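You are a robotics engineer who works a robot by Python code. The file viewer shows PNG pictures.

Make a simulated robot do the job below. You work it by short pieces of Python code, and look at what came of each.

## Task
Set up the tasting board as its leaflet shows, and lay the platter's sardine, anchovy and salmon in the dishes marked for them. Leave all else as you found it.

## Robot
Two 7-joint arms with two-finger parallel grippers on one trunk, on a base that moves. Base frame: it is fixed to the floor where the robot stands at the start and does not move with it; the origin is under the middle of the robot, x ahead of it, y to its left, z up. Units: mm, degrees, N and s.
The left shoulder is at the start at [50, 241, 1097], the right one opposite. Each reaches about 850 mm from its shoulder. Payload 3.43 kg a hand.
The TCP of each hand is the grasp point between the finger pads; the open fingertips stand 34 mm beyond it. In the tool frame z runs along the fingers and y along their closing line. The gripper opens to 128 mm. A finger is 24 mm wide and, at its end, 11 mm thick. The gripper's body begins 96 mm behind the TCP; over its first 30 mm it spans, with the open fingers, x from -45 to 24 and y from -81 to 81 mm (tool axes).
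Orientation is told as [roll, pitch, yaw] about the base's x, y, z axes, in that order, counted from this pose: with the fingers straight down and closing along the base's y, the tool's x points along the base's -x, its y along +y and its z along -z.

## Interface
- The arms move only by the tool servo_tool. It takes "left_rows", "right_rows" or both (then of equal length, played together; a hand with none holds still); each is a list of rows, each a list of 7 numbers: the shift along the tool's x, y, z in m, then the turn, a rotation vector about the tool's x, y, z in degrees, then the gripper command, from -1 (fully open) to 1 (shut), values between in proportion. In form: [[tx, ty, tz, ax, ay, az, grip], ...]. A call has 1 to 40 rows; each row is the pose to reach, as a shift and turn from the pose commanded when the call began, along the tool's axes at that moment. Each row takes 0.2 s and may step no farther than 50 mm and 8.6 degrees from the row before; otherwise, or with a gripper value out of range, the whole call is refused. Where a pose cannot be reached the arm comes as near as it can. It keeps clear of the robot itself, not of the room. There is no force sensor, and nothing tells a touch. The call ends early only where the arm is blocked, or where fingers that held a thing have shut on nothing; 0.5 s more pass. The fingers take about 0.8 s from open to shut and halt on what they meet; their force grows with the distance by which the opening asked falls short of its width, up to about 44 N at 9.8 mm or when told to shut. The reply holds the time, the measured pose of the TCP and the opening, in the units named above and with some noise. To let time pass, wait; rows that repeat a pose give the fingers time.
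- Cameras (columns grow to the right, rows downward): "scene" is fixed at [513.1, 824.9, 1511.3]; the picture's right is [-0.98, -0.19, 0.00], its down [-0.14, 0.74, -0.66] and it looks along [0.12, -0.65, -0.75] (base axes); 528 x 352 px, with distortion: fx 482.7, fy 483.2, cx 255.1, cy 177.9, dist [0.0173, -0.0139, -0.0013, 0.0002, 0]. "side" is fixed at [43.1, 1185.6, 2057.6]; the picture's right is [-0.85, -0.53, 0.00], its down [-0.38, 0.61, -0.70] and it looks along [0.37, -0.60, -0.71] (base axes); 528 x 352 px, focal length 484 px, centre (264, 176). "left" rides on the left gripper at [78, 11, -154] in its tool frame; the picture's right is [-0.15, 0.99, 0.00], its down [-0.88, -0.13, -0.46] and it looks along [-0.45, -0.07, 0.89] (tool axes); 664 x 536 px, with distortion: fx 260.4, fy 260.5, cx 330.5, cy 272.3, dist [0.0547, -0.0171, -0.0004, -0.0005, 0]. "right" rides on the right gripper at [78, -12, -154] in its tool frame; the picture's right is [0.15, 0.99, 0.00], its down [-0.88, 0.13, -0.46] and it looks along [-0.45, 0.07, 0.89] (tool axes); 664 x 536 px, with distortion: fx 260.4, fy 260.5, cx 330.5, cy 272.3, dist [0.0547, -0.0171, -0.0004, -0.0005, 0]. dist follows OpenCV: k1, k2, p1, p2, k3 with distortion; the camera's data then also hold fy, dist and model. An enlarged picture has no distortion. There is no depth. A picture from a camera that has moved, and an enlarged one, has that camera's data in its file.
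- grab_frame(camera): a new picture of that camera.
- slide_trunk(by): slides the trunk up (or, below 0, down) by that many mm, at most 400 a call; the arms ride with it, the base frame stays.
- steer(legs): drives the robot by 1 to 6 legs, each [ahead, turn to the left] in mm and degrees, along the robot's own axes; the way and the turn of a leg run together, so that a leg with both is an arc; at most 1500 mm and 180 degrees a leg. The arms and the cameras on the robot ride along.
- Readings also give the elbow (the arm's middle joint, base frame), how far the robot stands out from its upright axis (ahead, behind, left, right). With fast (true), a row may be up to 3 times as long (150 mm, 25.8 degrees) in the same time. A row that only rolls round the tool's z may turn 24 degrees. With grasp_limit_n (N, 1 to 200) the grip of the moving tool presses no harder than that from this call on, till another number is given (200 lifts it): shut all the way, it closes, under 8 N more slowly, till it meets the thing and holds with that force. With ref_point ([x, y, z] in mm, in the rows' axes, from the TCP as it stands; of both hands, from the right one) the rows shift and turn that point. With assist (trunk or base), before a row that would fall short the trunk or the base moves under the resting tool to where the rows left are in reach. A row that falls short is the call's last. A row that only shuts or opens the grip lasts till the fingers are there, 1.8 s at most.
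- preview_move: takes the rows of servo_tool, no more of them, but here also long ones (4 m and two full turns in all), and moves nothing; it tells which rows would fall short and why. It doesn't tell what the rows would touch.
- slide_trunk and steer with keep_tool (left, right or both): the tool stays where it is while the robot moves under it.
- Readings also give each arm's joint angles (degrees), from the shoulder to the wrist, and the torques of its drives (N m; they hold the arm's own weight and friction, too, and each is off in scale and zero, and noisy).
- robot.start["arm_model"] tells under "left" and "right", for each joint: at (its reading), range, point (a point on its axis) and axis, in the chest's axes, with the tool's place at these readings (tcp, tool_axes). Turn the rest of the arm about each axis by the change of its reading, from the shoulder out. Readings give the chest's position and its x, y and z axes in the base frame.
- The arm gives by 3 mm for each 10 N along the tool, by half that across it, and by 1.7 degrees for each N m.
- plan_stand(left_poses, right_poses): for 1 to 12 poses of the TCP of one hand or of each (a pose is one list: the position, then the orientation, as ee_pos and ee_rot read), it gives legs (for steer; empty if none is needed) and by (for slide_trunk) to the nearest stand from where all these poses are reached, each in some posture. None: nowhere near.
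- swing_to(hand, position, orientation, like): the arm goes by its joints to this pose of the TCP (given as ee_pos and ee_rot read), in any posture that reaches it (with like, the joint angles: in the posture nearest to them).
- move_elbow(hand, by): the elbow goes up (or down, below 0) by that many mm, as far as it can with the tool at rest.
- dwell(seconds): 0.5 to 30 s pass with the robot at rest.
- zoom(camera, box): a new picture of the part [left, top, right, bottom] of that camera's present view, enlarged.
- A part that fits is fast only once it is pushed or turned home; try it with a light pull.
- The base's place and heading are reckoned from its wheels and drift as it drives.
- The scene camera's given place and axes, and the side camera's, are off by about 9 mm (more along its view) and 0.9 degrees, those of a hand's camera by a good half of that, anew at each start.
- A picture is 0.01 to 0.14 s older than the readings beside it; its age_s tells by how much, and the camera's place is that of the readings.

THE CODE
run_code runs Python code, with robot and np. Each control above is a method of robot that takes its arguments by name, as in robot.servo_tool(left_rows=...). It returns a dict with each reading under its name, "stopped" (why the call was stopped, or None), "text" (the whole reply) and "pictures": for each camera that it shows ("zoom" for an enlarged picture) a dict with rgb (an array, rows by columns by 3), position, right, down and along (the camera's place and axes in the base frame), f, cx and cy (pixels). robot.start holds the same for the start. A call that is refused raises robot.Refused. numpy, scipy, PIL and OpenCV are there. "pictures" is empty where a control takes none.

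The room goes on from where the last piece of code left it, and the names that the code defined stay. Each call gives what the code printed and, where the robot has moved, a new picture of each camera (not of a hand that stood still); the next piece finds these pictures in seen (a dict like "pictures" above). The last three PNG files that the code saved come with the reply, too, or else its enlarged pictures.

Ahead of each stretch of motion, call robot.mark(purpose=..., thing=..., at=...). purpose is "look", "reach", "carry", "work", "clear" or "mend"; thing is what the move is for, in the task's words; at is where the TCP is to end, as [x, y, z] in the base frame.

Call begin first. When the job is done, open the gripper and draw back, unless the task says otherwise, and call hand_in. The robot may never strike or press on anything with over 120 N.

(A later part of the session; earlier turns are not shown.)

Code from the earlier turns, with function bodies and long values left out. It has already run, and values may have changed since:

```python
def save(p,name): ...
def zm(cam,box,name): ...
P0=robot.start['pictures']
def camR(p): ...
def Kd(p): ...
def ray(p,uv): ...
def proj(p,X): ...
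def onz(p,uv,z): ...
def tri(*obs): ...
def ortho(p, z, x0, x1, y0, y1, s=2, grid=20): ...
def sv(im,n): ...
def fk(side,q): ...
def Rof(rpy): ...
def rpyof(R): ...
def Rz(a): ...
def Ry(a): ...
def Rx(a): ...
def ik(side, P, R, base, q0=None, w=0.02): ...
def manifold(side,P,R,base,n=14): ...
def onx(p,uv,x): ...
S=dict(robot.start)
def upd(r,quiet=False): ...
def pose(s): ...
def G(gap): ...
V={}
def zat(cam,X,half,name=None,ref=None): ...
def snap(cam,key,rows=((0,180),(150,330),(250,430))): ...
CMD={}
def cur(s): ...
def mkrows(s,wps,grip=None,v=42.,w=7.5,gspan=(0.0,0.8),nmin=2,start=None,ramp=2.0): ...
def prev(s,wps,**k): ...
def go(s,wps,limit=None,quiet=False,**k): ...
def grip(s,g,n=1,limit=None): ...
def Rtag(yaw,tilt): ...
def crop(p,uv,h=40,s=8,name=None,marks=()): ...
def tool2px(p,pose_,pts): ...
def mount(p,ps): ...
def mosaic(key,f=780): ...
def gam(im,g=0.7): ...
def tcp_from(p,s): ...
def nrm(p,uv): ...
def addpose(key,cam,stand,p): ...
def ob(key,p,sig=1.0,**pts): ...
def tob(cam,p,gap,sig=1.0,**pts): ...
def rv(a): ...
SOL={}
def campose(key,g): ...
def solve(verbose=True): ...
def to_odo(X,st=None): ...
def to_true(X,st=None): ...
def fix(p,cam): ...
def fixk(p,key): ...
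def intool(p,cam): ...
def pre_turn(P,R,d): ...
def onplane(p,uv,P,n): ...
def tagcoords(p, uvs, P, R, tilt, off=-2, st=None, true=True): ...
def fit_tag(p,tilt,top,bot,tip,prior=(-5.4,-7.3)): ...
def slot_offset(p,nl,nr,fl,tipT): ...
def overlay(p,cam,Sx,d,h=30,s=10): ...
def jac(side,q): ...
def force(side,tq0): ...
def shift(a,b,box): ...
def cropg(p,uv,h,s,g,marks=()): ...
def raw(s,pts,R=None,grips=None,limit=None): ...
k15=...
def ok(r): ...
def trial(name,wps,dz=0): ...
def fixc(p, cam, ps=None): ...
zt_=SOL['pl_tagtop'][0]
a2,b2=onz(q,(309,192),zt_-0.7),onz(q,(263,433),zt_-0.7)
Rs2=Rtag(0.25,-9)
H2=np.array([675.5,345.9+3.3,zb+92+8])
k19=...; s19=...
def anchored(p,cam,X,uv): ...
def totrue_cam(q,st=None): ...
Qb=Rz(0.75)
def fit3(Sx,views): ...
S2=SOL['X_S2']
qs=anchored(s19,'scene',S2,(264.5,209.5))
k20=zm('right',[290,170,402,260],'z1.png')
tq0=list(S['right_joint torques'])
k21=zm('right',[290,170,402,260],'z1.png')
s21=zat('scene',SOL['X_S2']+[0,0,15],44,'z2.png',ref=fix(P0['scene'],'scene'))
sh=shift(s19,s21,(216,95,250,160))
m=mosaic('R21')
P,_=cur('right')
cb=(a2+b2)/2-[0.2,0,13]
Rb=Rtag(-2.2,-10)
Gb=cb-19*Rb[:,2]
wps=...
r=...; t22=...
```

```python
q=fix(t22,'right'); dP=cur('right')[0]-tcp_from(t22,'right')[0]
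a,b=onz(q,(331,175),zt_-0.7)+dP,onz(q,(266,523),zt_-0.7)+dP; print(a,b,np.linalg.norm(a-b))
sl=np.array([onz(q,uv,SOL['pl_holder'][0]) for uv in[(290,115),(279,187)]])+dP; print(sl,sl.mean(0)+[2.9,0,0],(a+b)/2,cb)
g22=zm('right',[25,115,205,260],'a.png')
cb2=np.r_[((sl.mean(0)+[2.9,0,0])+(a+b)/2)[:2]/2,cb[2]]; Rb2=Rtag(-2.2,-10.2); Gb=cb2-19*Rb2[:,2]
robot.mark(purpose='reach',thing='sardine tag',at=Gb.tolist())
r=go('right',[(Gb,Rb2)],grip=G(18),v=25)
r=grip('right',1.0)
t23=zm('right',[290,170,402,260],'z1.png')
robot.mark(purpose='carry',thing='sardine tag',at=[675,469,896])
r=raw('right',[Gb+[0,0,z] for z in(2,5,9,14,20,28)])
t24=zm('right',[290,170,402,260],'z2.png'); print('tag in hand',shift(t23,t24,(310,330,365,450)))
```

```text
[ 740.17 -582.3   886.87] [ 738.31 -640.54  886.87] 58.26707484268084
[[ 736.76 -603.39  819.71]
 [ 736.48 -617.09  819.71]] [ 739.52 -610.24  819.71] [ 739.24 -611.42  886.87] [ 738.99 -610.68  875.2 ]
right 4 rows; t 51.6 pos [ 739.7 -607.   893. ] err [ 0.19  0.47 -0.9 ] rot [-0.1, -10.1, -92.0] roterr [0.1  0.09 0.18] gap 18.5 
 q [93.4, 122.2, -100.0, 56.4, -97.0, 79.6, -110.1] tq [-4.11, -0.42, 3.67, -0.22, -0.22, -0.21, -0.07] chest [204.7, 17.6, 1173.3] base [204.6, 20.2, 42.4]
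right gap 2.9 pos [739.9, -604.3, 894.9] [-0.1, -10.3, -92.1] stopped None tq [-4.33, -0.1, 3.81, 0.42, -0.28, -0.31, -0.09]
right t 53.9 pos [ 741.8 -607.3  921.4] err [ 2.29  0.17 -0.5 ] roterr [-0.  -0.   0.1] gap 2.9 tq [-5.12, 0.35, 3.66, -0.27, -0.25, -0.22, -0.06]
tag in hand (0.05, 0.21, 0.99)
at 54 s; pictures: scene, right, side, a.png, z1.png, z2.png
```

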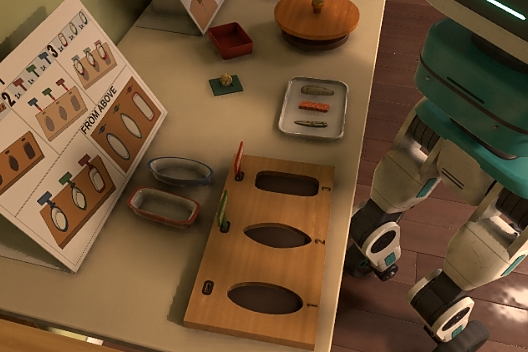

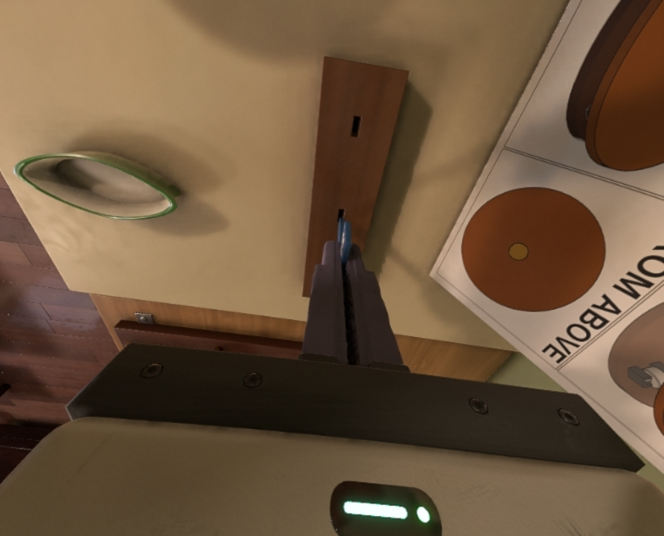

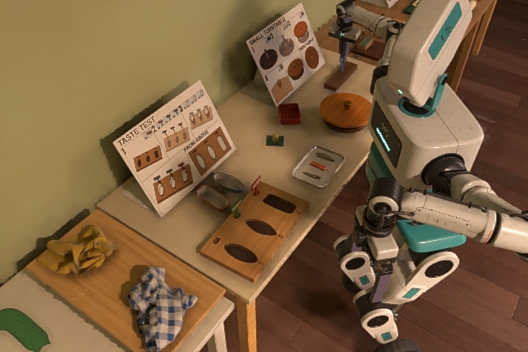

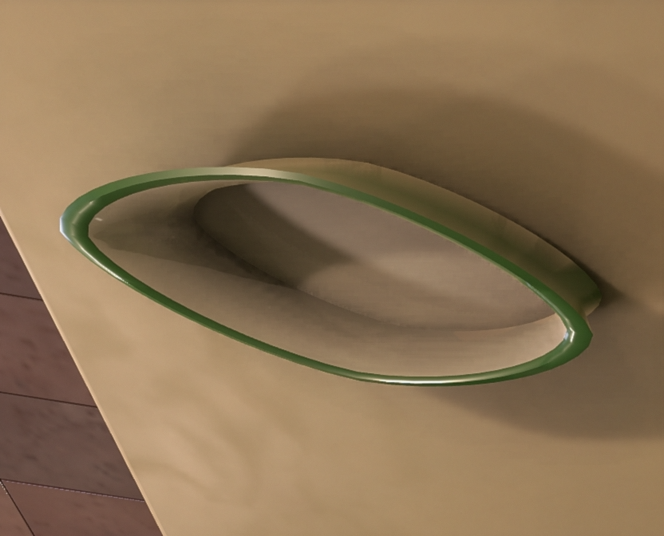

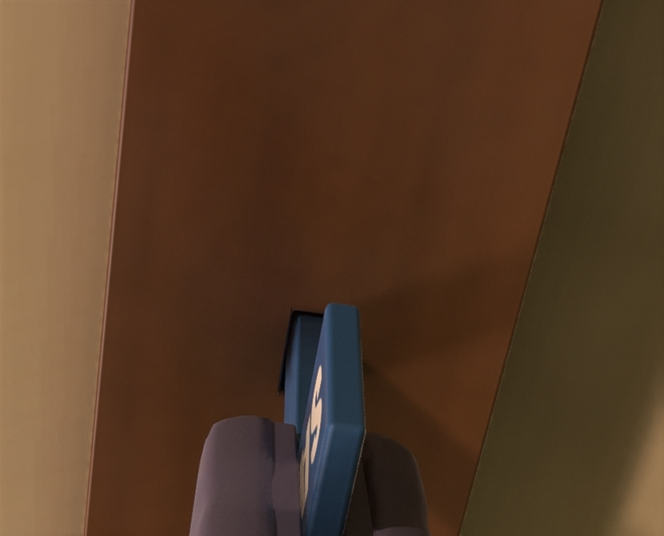

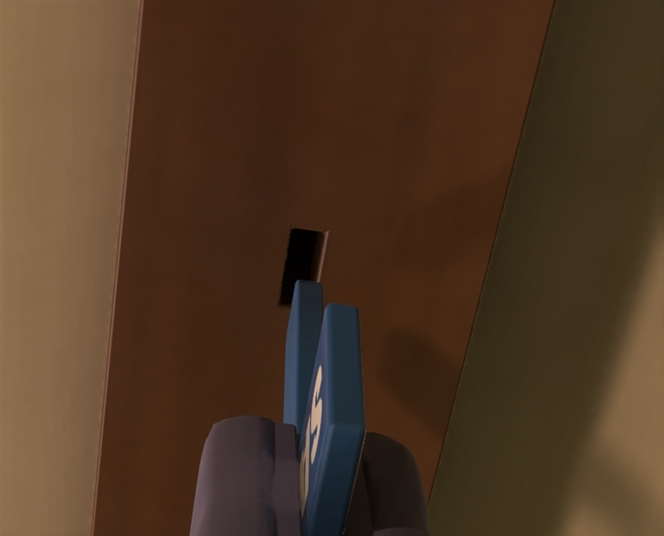

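```python
tipB,xb=fit_tag(t24,-10.2,(347,424),(342,305),(309,282),prior=(-3.4,-5.7))
Rs1=Rtag(0.25,-10.2-xb[3])
Pe,Re=pre_turn((678,425,998),Rs1,26); print(Pe)
wps=[((738,-570,965),None),((735,-450,985),Rtag(-5,-10)),((750,-150,995),Rtag(-15,-10)),(Pe,Re)]
r=prev('right',wps)
if ok(r):
    robot.mark(purpose='carry',thing='sardine tag',at=[675,469,896])
    r=go('right',wps)
    r=upd(robot.steer(legs=[[0,26]])); CMD.clear(); STAND=3
    snap('right','R25',rows=((0,180),(170,350))); m=mosaic('R25'); sv(gam(m['rgb'][:1060]),'z1.png')
    k25=zm('right',[290,150,402,240],'z2.png')
```

```text
tag fit [ 0.11 -4.82 -4.94 -0.22 -0.04] [-0.16  0.73  0.18 -1.64 -0.08  0.51]
[808.72 176.   998.  ]
21 every row is in reach
right 21 rows; t 58.6 pos [808.7 176.  996.6] err [-0.02 -0.   -1.4 ] rot [-0.1, -9.8, -115.7] roterr [0.21 0.01 0.03] gap 2.9 
 q [95.3, 33.6, -88.1, 61.3, -87.4, 106.1, 6.1] tq [17.72, 0.55, 4.21, 0.64, -0.16, -0.06, -0.06] chest [203.9, 18.1, 1169.7] base [204.6, 20.2, 42.4]
stopped: None t 60.4 base [204.5, 21.6, 68.2] chest [204.3, 18.1, 1169.7]
right [679.1, 422.7, 996.8] [-0.1, -9.8, -89.7] 2.9 [95.2, 33.8, -88.0, 61.6, -87.4, 106.1, 6.2]
left [-28.6, 462.7, 1123.3] [-0.1, -0.1, 68.3] 128.1 [4.0, 117.7, 16.1, 114.5, 123.6, -95.2, 29.1]
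at 60 s; pictures: scene, right, left, side, z1.png, z2.png
```

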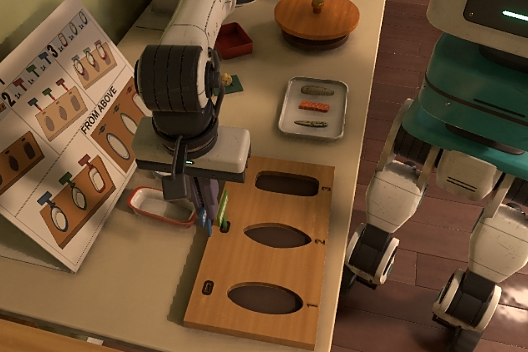

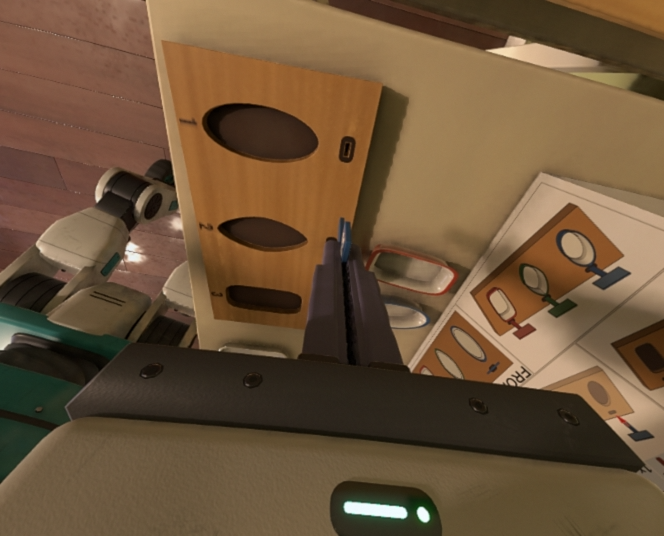

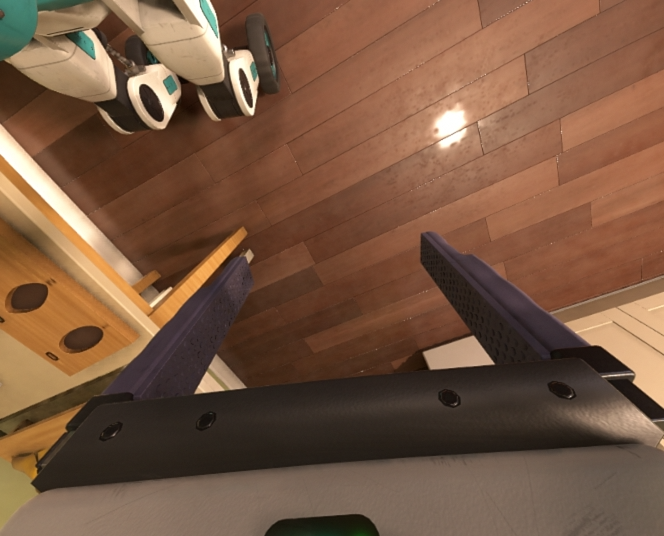

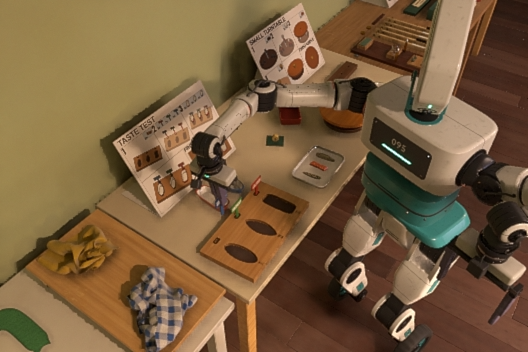

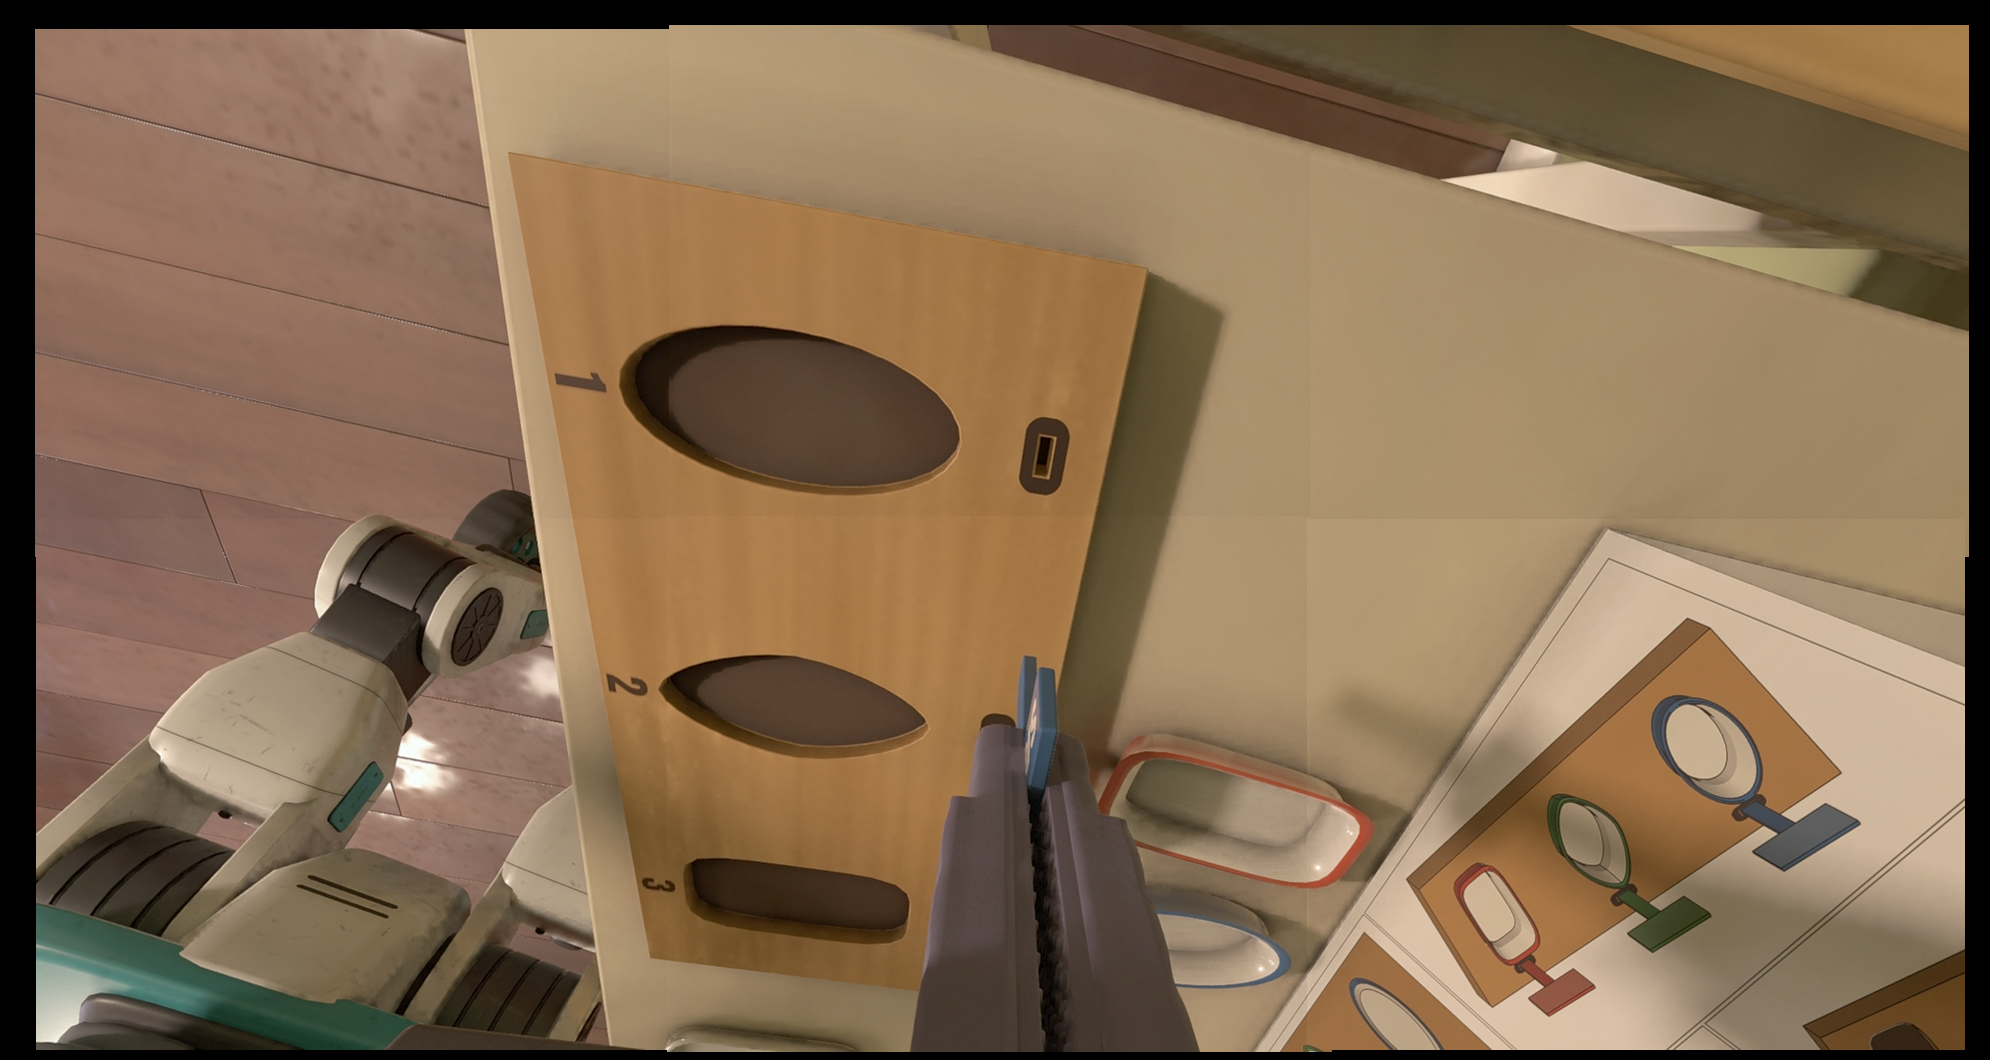

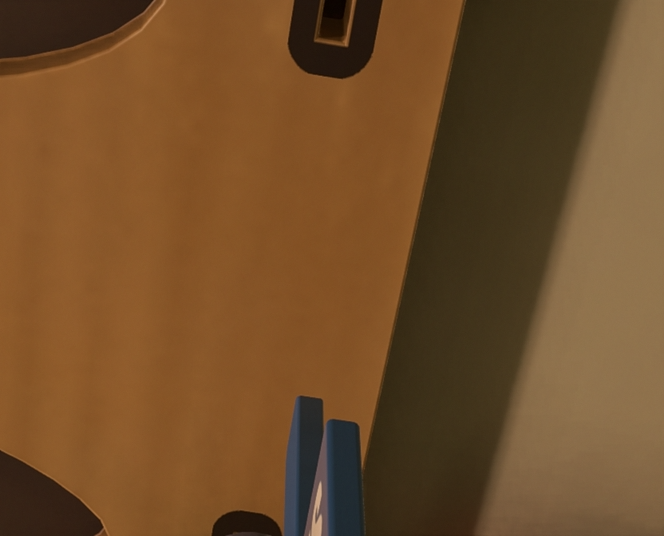

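```python
mR21,mR25=V['R21']['mos'],V['R25']['mos']
addpose('R21','right',2,mR21); ob('R21',mR21,1,S1=(1115.5,177),P2f=(528,600),P2b=(928,657),Bf3=(556,993))
addpose('R25','right',3,mR25); ob('R25',mR25,1,S1=(1044.3,456.5),Bf1=(509,153),Bb1=(1148,268),P2f=(660,689),P2b=(927,727),Bf3=(650,958))
solve(0); print(SOL['st2'],SOL['st3'],SOL['pl_board'],SOL['n_R25']); zb=SOL['pl_board'][0]
Pt,Rt=tcp_from(mR25,'right'); n=SOL['n_R25']; 
q=fix(mR25,'right'); s1=onz(q,(1044.3,456.5),zb-n[2]); c=[onz(q,uv,zb-n[2]) for uv in[(509,153),(650,958),(1148,268)]]
print(s1,to_odo(SOL['X_S1']),c,'yaw',np.degrees(np.arctan2(-(c[0]-c[1])[0],(c[0]-c[1])[1])),np.degrees(np.arctan2((c[2]-c[0])[1],(c[2]-c[0])[0])),Pt,rpyof(Rt))
byaw=np.degrees(np.arctan2(-(SOL['X_Bf1']-SOL['X_Bf3']+SOL['X_Bb1']-SOL['X_Bb3'])[0],720)); print(byaw)
CMD['right']=(Pt,Rt)
Rs1=Rtag(byaw-SOL['st3'][2],-10.2-xb[3]); H1=s1+[0,0,5]-Rs1@tipB
robot.mark(purpose='carry',thing='sardine tag',at=(H1-[0,0,23]).tolist())
r=go('right',[(H1+[0,-6,30],Rs1),(H1,Rs1)],v=28)
k26=zm('right',[290,170,402,260],'z1.png'); print(tcp_from(k26,'right')[0],rpyof(tcp_from(k26,'right')[1]))
s26=zat('scene',SOL['X_S1']+[0,0,25],44,'z2.png',ref=fix(P0['scene'],'scene'))
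s26b=zat('side',SOL['X_S1']+[0,0,15],44,'z3.png',ref=fix(P0['side'],'side'))
```

```text
cost 53.807588693203286 [('R1', 'Bf3', [2.3, 0.4]), ('L1', 'P2b', [-3.2, -0.0]), ('right', 'neR', [-2.4])]
[-3.58  0.43  0.57] [-1.82 -1.21  0.92] [824.79] [-0.01 -0.   -0.06 -0.01  0.    0.  ]
[676.41 465.35 824.85] [676.41 465.16 824.82] [array([500.17, 525.53, 824.85]), array([498.73, 166.61, 824.85]), array([699.18, 525.13, 824.85])] yaw -0.230207935435065 -0.11419450971320153 [677.71 424.   995.71] [  0.01  -9.74 -89.89]
0.6898475658919105
right 5 rows; t 61.7 pos [676.4 470.  920.7] err [ 0.14 -0.16  0.9 ] rot [0.2, -10.1, -90.3] roterr [-0.12 -0.2  -0.03] gap 2.9 
 q [88.4, 22.3, -90.2, 42.3, -90.8, 98.3, -1.4] tq [18.85, 1.46, 2.72, 0.76, -0.14, -0.04, 0.01] chest [203.8, 18.2, 1169.7] base [204.5, 21.6, 68.3]
[674.82 469.49 919.35] [  0.22  -9.96 -90.31]
at 62 s; pictures: scene, right, side, z1.png, z2.png, z3.png
```

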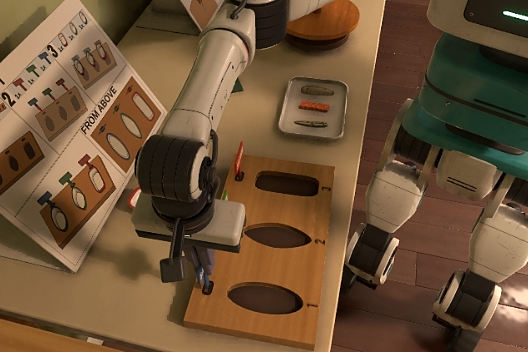

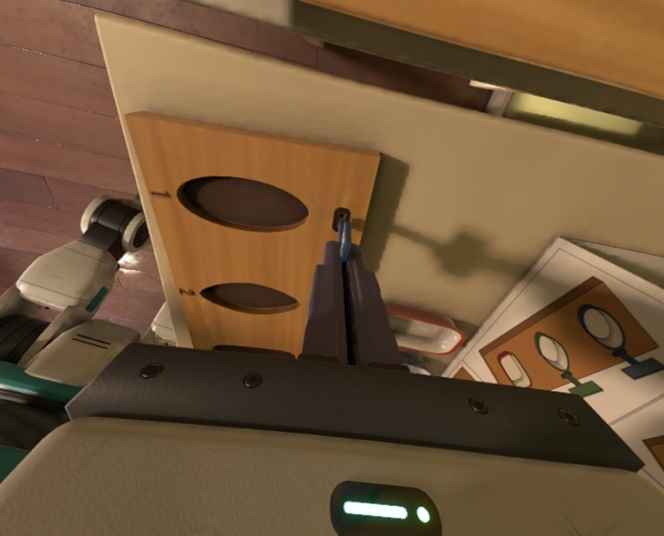

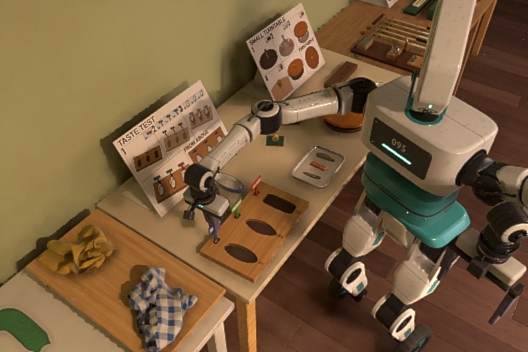

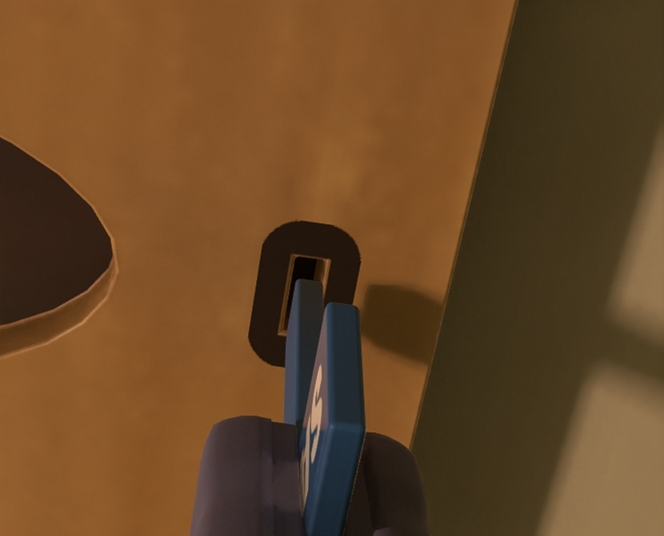

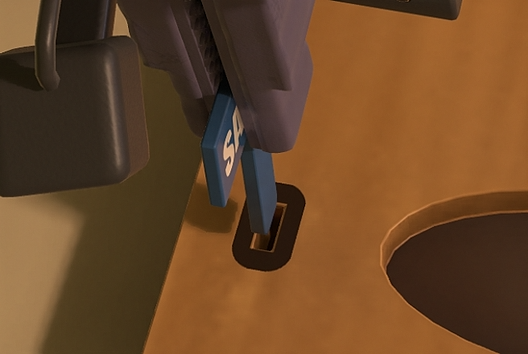

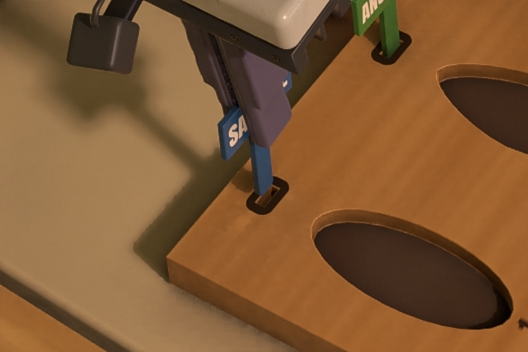

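```python
d=slot_offset(k26,(291,254),(331,259),(277,335),tipB)
S1=SOL['X_S1']
qs=anchored(s26,'scene',S1,(269.5,227)); qd=anchored(s26b,'side',S1,(267.5,195.3)); qh=anchored(totrue_cam(fix(k26,'right')),'right',S1+Qb@[0,7.35,0],(311,256.5))
x26=fit3(S1,[(qs,[(-1.9,28.8,84.8),(-1.9,28.8,56.2),(-1.9,4.5,0)],[(215,148),(224.5,206.5),(266,234)],1.5),
 (qd,[(-1.9,28.8,84.8),(-1.9,28.8,56.2),(-1.9,4.5,0)],[(223,124.5),(226.5,160),(261.5,195.5)],1),
 (qh,[(0,28.8,84.8),(0,28.8,56.2),(0,4.5,0)],[(347,424),(342,305),(309,281)],1.5)])
if np.abs(d[:2]).max()<1.5 and np.abs(d[:2]+x26[:2]).max()<1.0:
    dd=(d[:2]-x26[:2])/2; tq0=list(S['right_joint torques'])
    robot.mark(purpose='work',thing='sardine tag',at=(H1-[0,0,23.5]).tolist())
    r=raw('right',[H1+[dd[0],dd[1]-0.2,z] for z in(-2,-6,-12,-19,-25,-30.5,-30.5,-26.5)])
    print('F',force('right',tq0))
    k27=zm('right',[290,170,402,260],'z1.png'); print(tcp_from(k27,'right')[0],'tag in hand',shift(k26,k27,(310,380,365,480)))
    s27=zat('scene',SOL['X_S1']+[0,0,25],44,'z2.png',ref=fix(P0['scene'],'scene'))
    print(shift(s26,s27,(196,125,235,190)), proj(qs,[S1+[0,29,70],S1+[0,29,60]]))
```

```text
corners [672.09 471.53 824.79] [678.5  471.64 824.79] [672.01 457.13 824.79] slot-tip [-0.01 -0.48 -4.61]
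tip offset, rot [-0.51  3.58 11.37 -0.1  -0.66 -0.15] sd [0.24 0.41 0.81 0.15 0.27 0.78] res [ 1.9 -0.3  1.6  1.8  1.   0.3 -0.1  0.7  0.2  0.3 -0.5 -1.   0.7  2.4  1.2 -2.9  0.2  1.3 -0.1]
at 62 s; pictures: none, as the robot has not moved
```

```python
def ov(p,q,Sx,d,c,h,s):
    tip=Sx-Qb@d
    m=proj(q,[Sx+Qb@np.array([a*3.25,b*7.25,0]) for a in(-1,1) for b in(-1,1)]+[tip+Qb@np.array(v) for v in[(-2,4.5,0),(2,4.5,0),(-2,-4.5,0),(-2,29,85),(-2,29,56),(2,29,85),(2,29,56),(-2,6,10),(-2,-6,10),(2,6,10)]])
    return crop(p,c,h,s,marks=m)
sv(np.hstack([ov(s26,qs,S1,d,(255,205),75,6),ov(s26b,qd,S1,d,(255,168),50,9)]),'z1.png')
```

```text
at 62 s; pictures: z1.png
```

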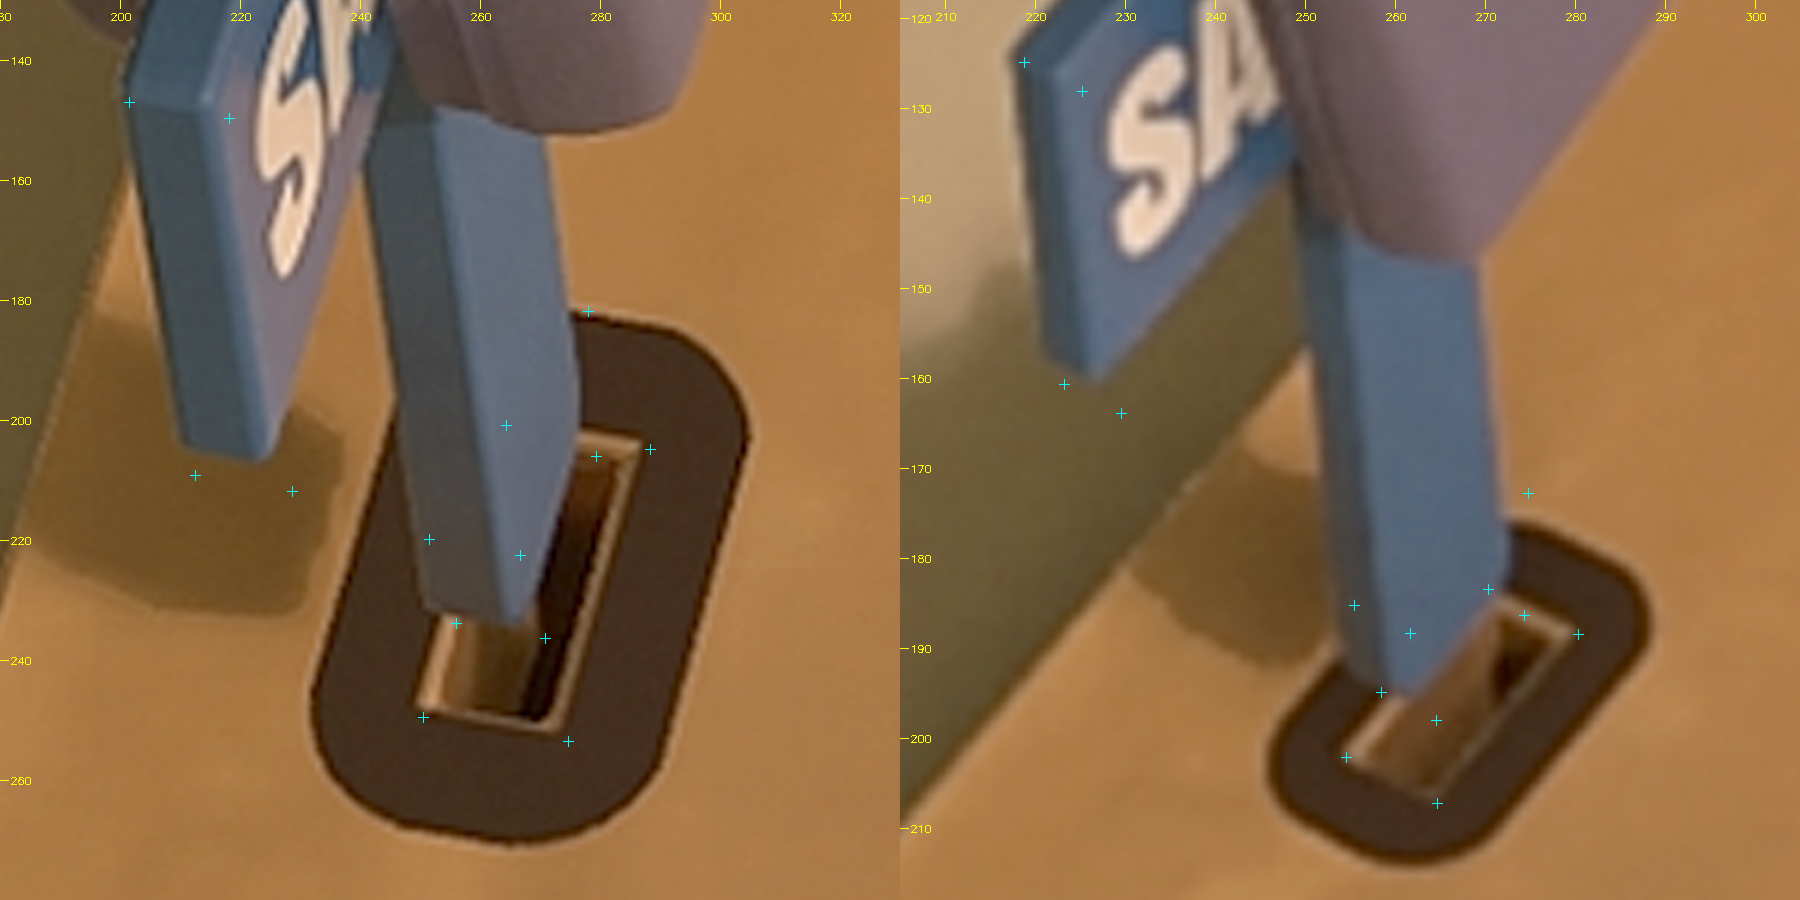

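```python
qs=anchored(s26,'scene',S1,(268,225.7)); qd=anchored(s26b,'side',S1,(266.8,194.9))
x26=fit3(S1,[(qs,[(-1.7,28.8,84.8),(-1.7,28.8,56.2),(-1.7,4.5,0)],[(215,147),(224.5,206.5),(266,234)],1.5),
 (qd,[(-1.7,28.8,84.8),(-1.7,28.8,56.2),(-1.7,4.5,0)],[(222.5,126),(226.5,160),(261.5,195.5)],1),
 (qh,[(0,28.8,84.8),(0,28.8,56.2),(0,4.5,0)],[(347,424),(342,305),(309,281)],1.5)])
tq0=list(S['right_joint torques'])
robot.mark(purpose='work',thing='sardine tag',at=(H1-[0,0,24.5]).tolist())
r=raw('right',[H1+[-0.1,-1.5,z] for z in(-2,-6,-12,-19,-26,-31.5,-31.5,-27.5)])
print('F',force('right',tq0))
k27=zm('right',[290,170,402,260],'z1.png'); print(tcp_from(k27,'right')[0],'tag in hand',shift(k26,k27,(310,380,365,480)))
s27=zat('scene',SOL['X_S1']+[0,0,25],44,'z2.png',ref=fix(P0['scene'],'scene'))
print(shift(s26,s27,(196,125,235,190)), proj(qs,[S1+[0,29,70],S1+[0,29,60]]))
```

```text
tip offset, rot [-0.41  2.63  9.22  0.   -0.6  -0.2 ] sd [0.24 0.41 0.82 0.15 0.28 0.79] res [ 1.1 -0.3  0.8  1.1  0.3 -0.1  0.6 -0.4  0.4  0.7 -0.4 -0.3  0.4  1.8  0.9 -2.7 -0.1  1.1 -0.2]
right t 63.5 pos [677.4 468.  892.9] err [ 1.24 -0.66  0.6 ] roterr [-0.22 -0.29 -0.01] gap 2.9 tq [18.05, 1.28, 2.71, 0.62, 0.07, -0.17, 0.02]
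F [-0.21  0.37 -1.51]
[675.45 467.14 891.42] tag in hand (0.01, -0.02, 1.0)
(11.89, 50.07, 0.9) [[214.67 187.43]
 [218.29 208.39]]
at 64 s; pictures: scene, right, side, z1.png, z2.png
```

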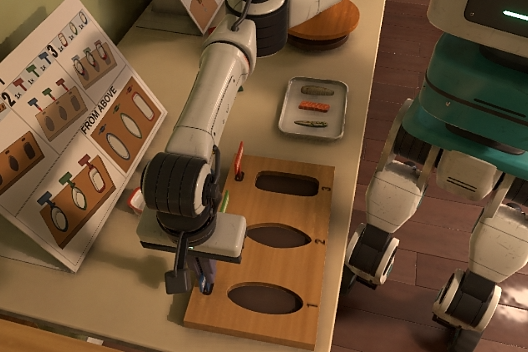

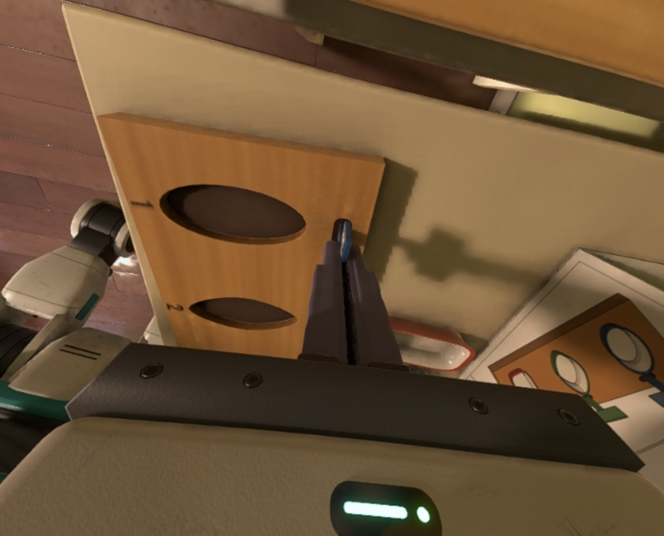

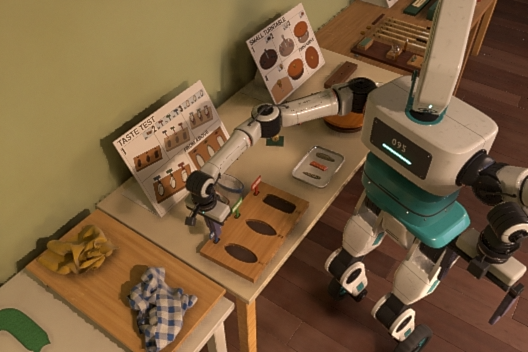

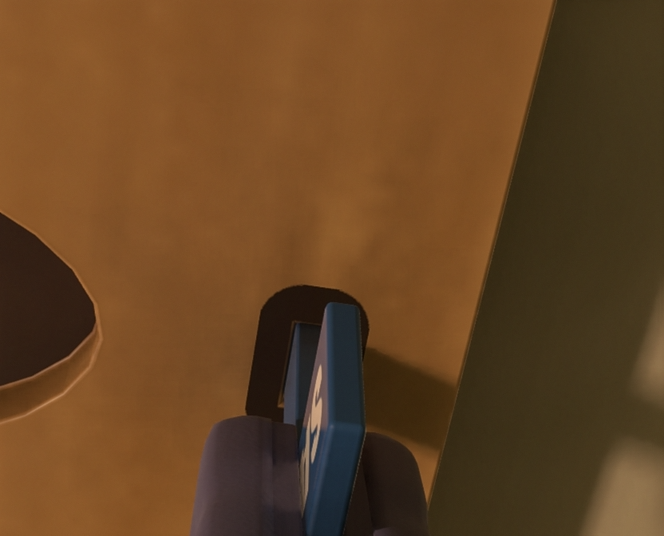

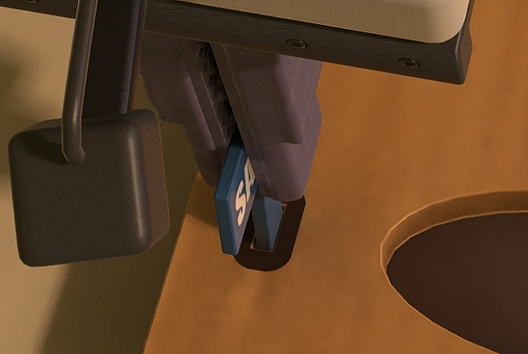

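```python
robot.mark(purpose='work',thing='sardine tag',at=(H1-[0,0,27.5]).tolist())
r=raw('right',[H1+[-0.1,-1.8,z] for z in(-32,-35,-35,-30)])
print('F',force('right',tq0))
robot.mark(purpose='clear',thing='sardine tag',at=(H1+[0,0,10]).tolist())
r=grip('right',G(40))
k28=zm('right',[285,205,407,315],'z1.png')
s28=zm('scene',[150,215,280,305],'z2.png')
s28b=zat('side',SOL['X_S1']+[0,-40,30],44,'z3.png',ref=fix(P0['side'],'side'))
```

```text
right t 64.6 pos [677.  468.  892.9] err [ 0.84 -0.36  3.1 ] roterr [-0.12 -0.39 -0.1 ] gap 2.9 tq [14.35, 0.93, 1.4, 0.89, 0.37, -0.64, -0.03]
F [-0.78  0.73 -8.53]
right gap 40.2 pos [676.5, 468.2, 888.2] [0.0, -10.1, -90.2] stopped None tq [19.48, 1.75, 2.74, 0.47, -0.1, 0.01, 0.0]
at 65 s; pictures: scene, right, side, z1.png, z2.png, z3.png
```

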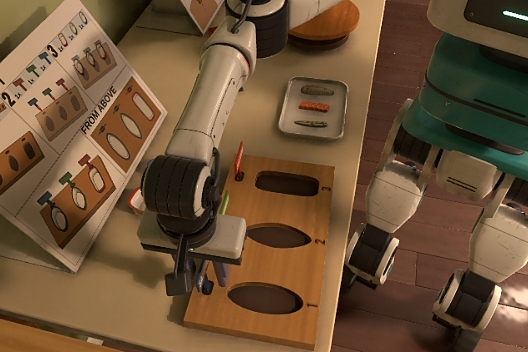

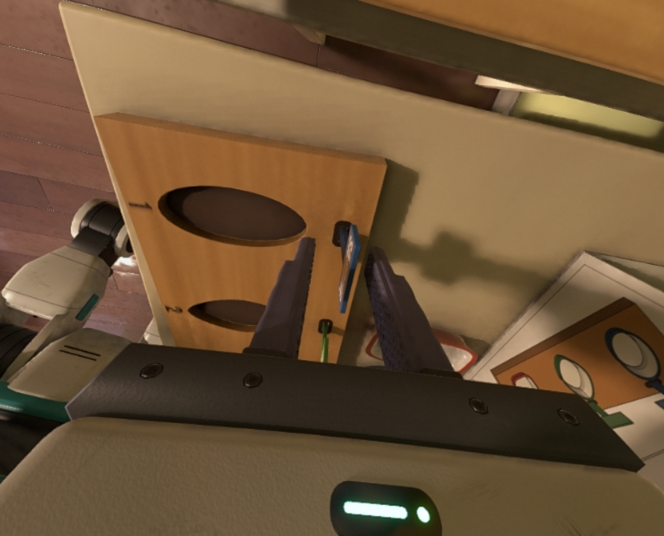

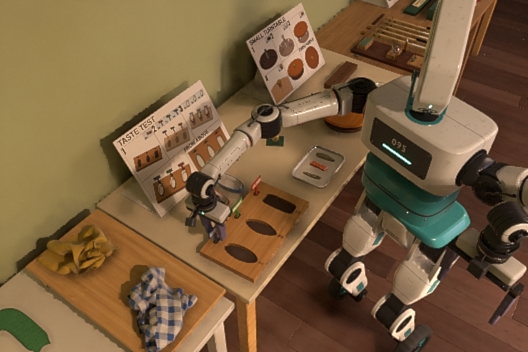

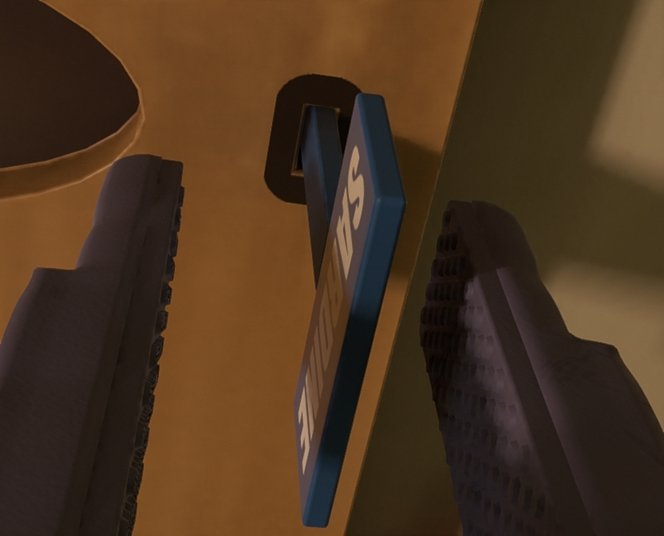

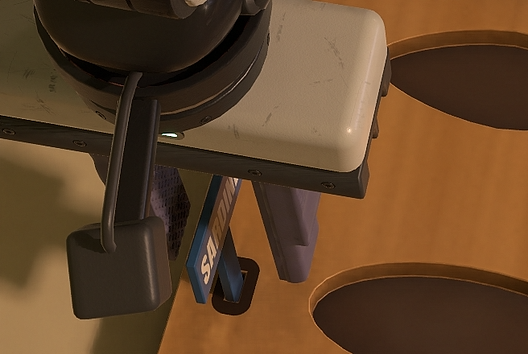

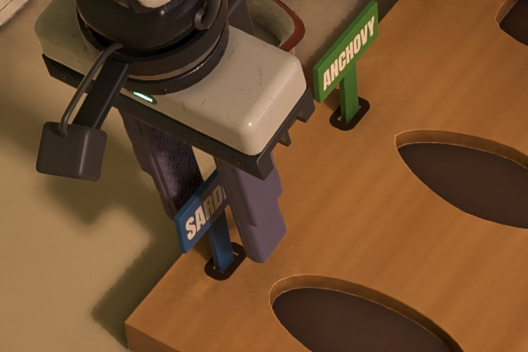

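```python
q=fix(k28,'right'); Pt,Rt=tcp_from(k28,'right'); print(Pt,rpyof(Rt),cur('right')[0])
for z in (822,824.8):
    print('slot',[onz(q,uv,z)-Pt for uv in[(303,102),(338,107),(291,174)]],'top',[onz(q,uv,z+65.5)-Pt for uv in[(391,200),(315,526)]])
print('red in hand frame after release')
q=fix(k15,'right'); P_,_=tcp_from(k15,'right'); print([onz(q,uv,822.5)-P_ for uv in[(299,180),(342,187),(284,263)]],onz(q,(347,335),888)-P_)
sv(np.hstack([cropg(k28,(320,140),75,5,0.7),cropg(k15,(315,220),75,5,0.7)]),'z1.png')
sg=zat('scene',SOL['X_S2']+[0,-60,25],44,'z2.png',ref=fix(P0['scene'],'scene'))
kg=zm('right',[270,290,382,380],'z3.png')
```

```text
[675.46 468.43 888.04] [  0.1  -10.02 -90.34] [676.16 468.36 889.8 ]
slot [array([ -2.01,   3.05, -66.04]), array([  4.19,   3.01, -66.04]), array([ -1.92, -11.56, -66.04])] top [array([ 5.95, 24.56, -0.54]), array([  5.89, -33.64,  -0.54])]
slot [array([ -2.22,   4.46, -63.24]), array([  3.89,   4.43, -63.24]), array([ -2.13,  -9.94, -63.24])] top [array([ 5.47, 26.22,  2.26]), array([  5.41, -30.78,   2.26])]
red in hand frame after release
[array([ -2.34,  -0.17, -71.09]), array([  4.  ,  -0.27, -71.09]), array([ -2.21, -14.68, -71.09])] [ 0.45 21.16 -5.59]
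at 65 s; pictures: z1.png, z2.png, z3.png
```

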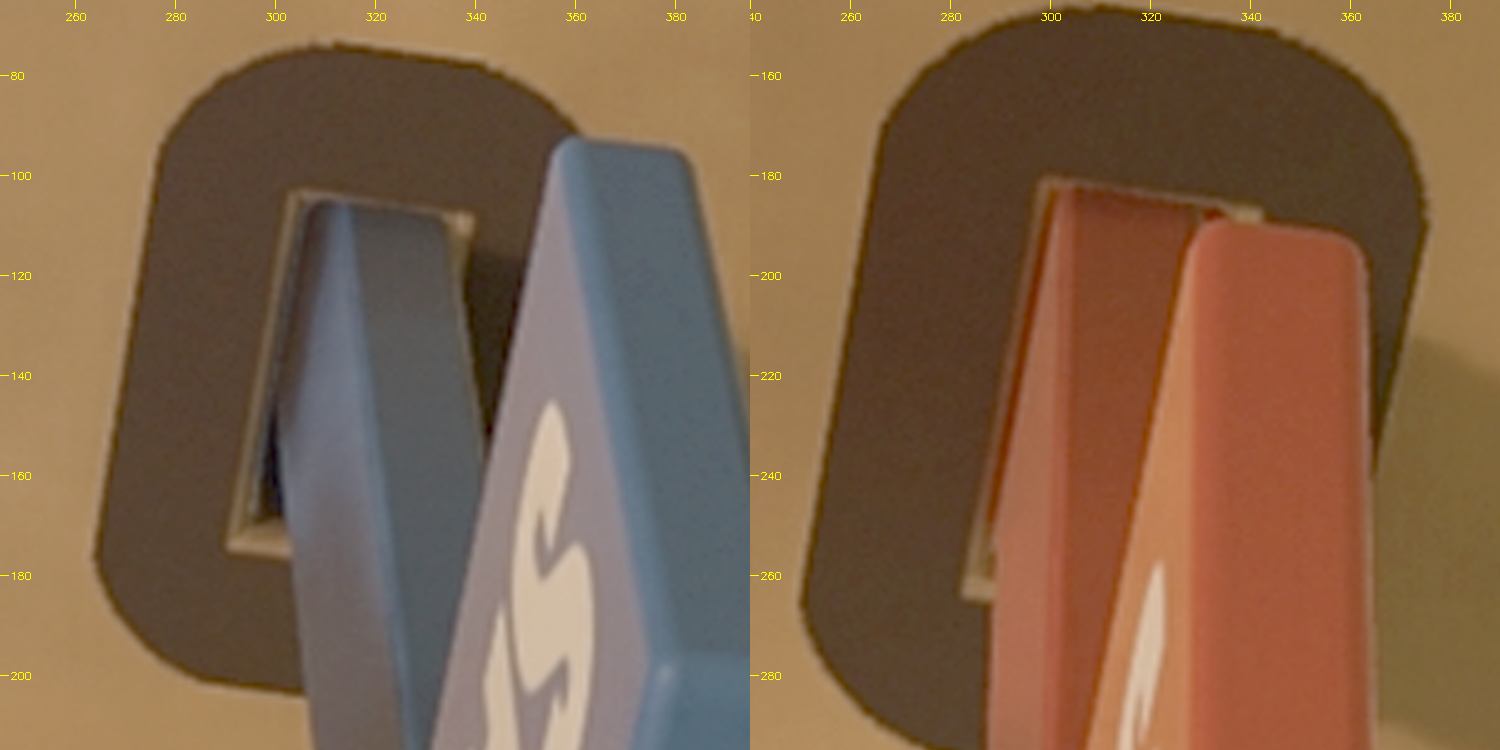

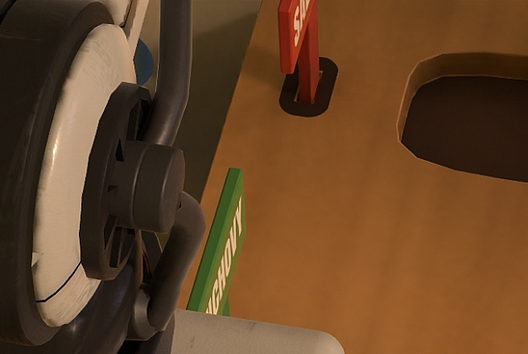

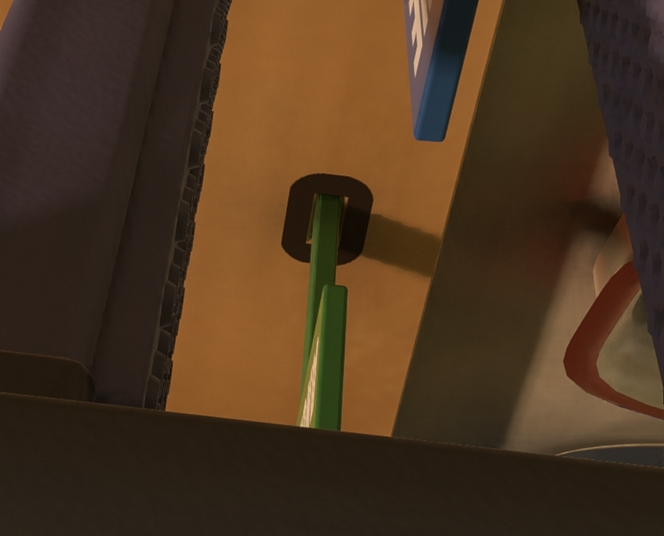

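```python
P,_=cur('right'); N=P+[0.8,0,1.0]
robot.mark(purpose='mend',thing='sardine tag',at=N.tolist())
r=raw('right',[N,N],grips=[G(20),1.0])
k29=zm('right',[290,170,402,260],'z1.png')
r=raw('right',[N+[0,0,z] for z in(2,6,12,18,22)])
k30=zm('right',[290,170,402,260],'z2.png'); print('tag in hand',shift(k29,k30,(310,380,365,480)))
s30=zat('scene',SOL['X_S1']+[0,0,25],44,'z3.png',ref=fix(P0['scene'],'scene'))
```

```text
right t 66.3 pos [676.7 468.1 891.3] err [-0.26 -0.26  0.5 ] roterr [-0.12 -0.1   0.05] gap 2.8 tq [19.38, 0.58, 3.02, 0.59, 0.11, 0.04, -0.02]
right t 67.9 pos [676.8 467.7 912.9] err [-0.16 -0.66  0.1 ] roterr [-0.12  0.    0.03] gap 2.8 tq [18.5, 1.36, 2.93, 0.4, -0.18, 0.02, -0.06]
tag in hand (-0.09, -0.33, 1.0)
at 68 s; pictures: scene, right, side, z1.png, z2.png, z3.png
```

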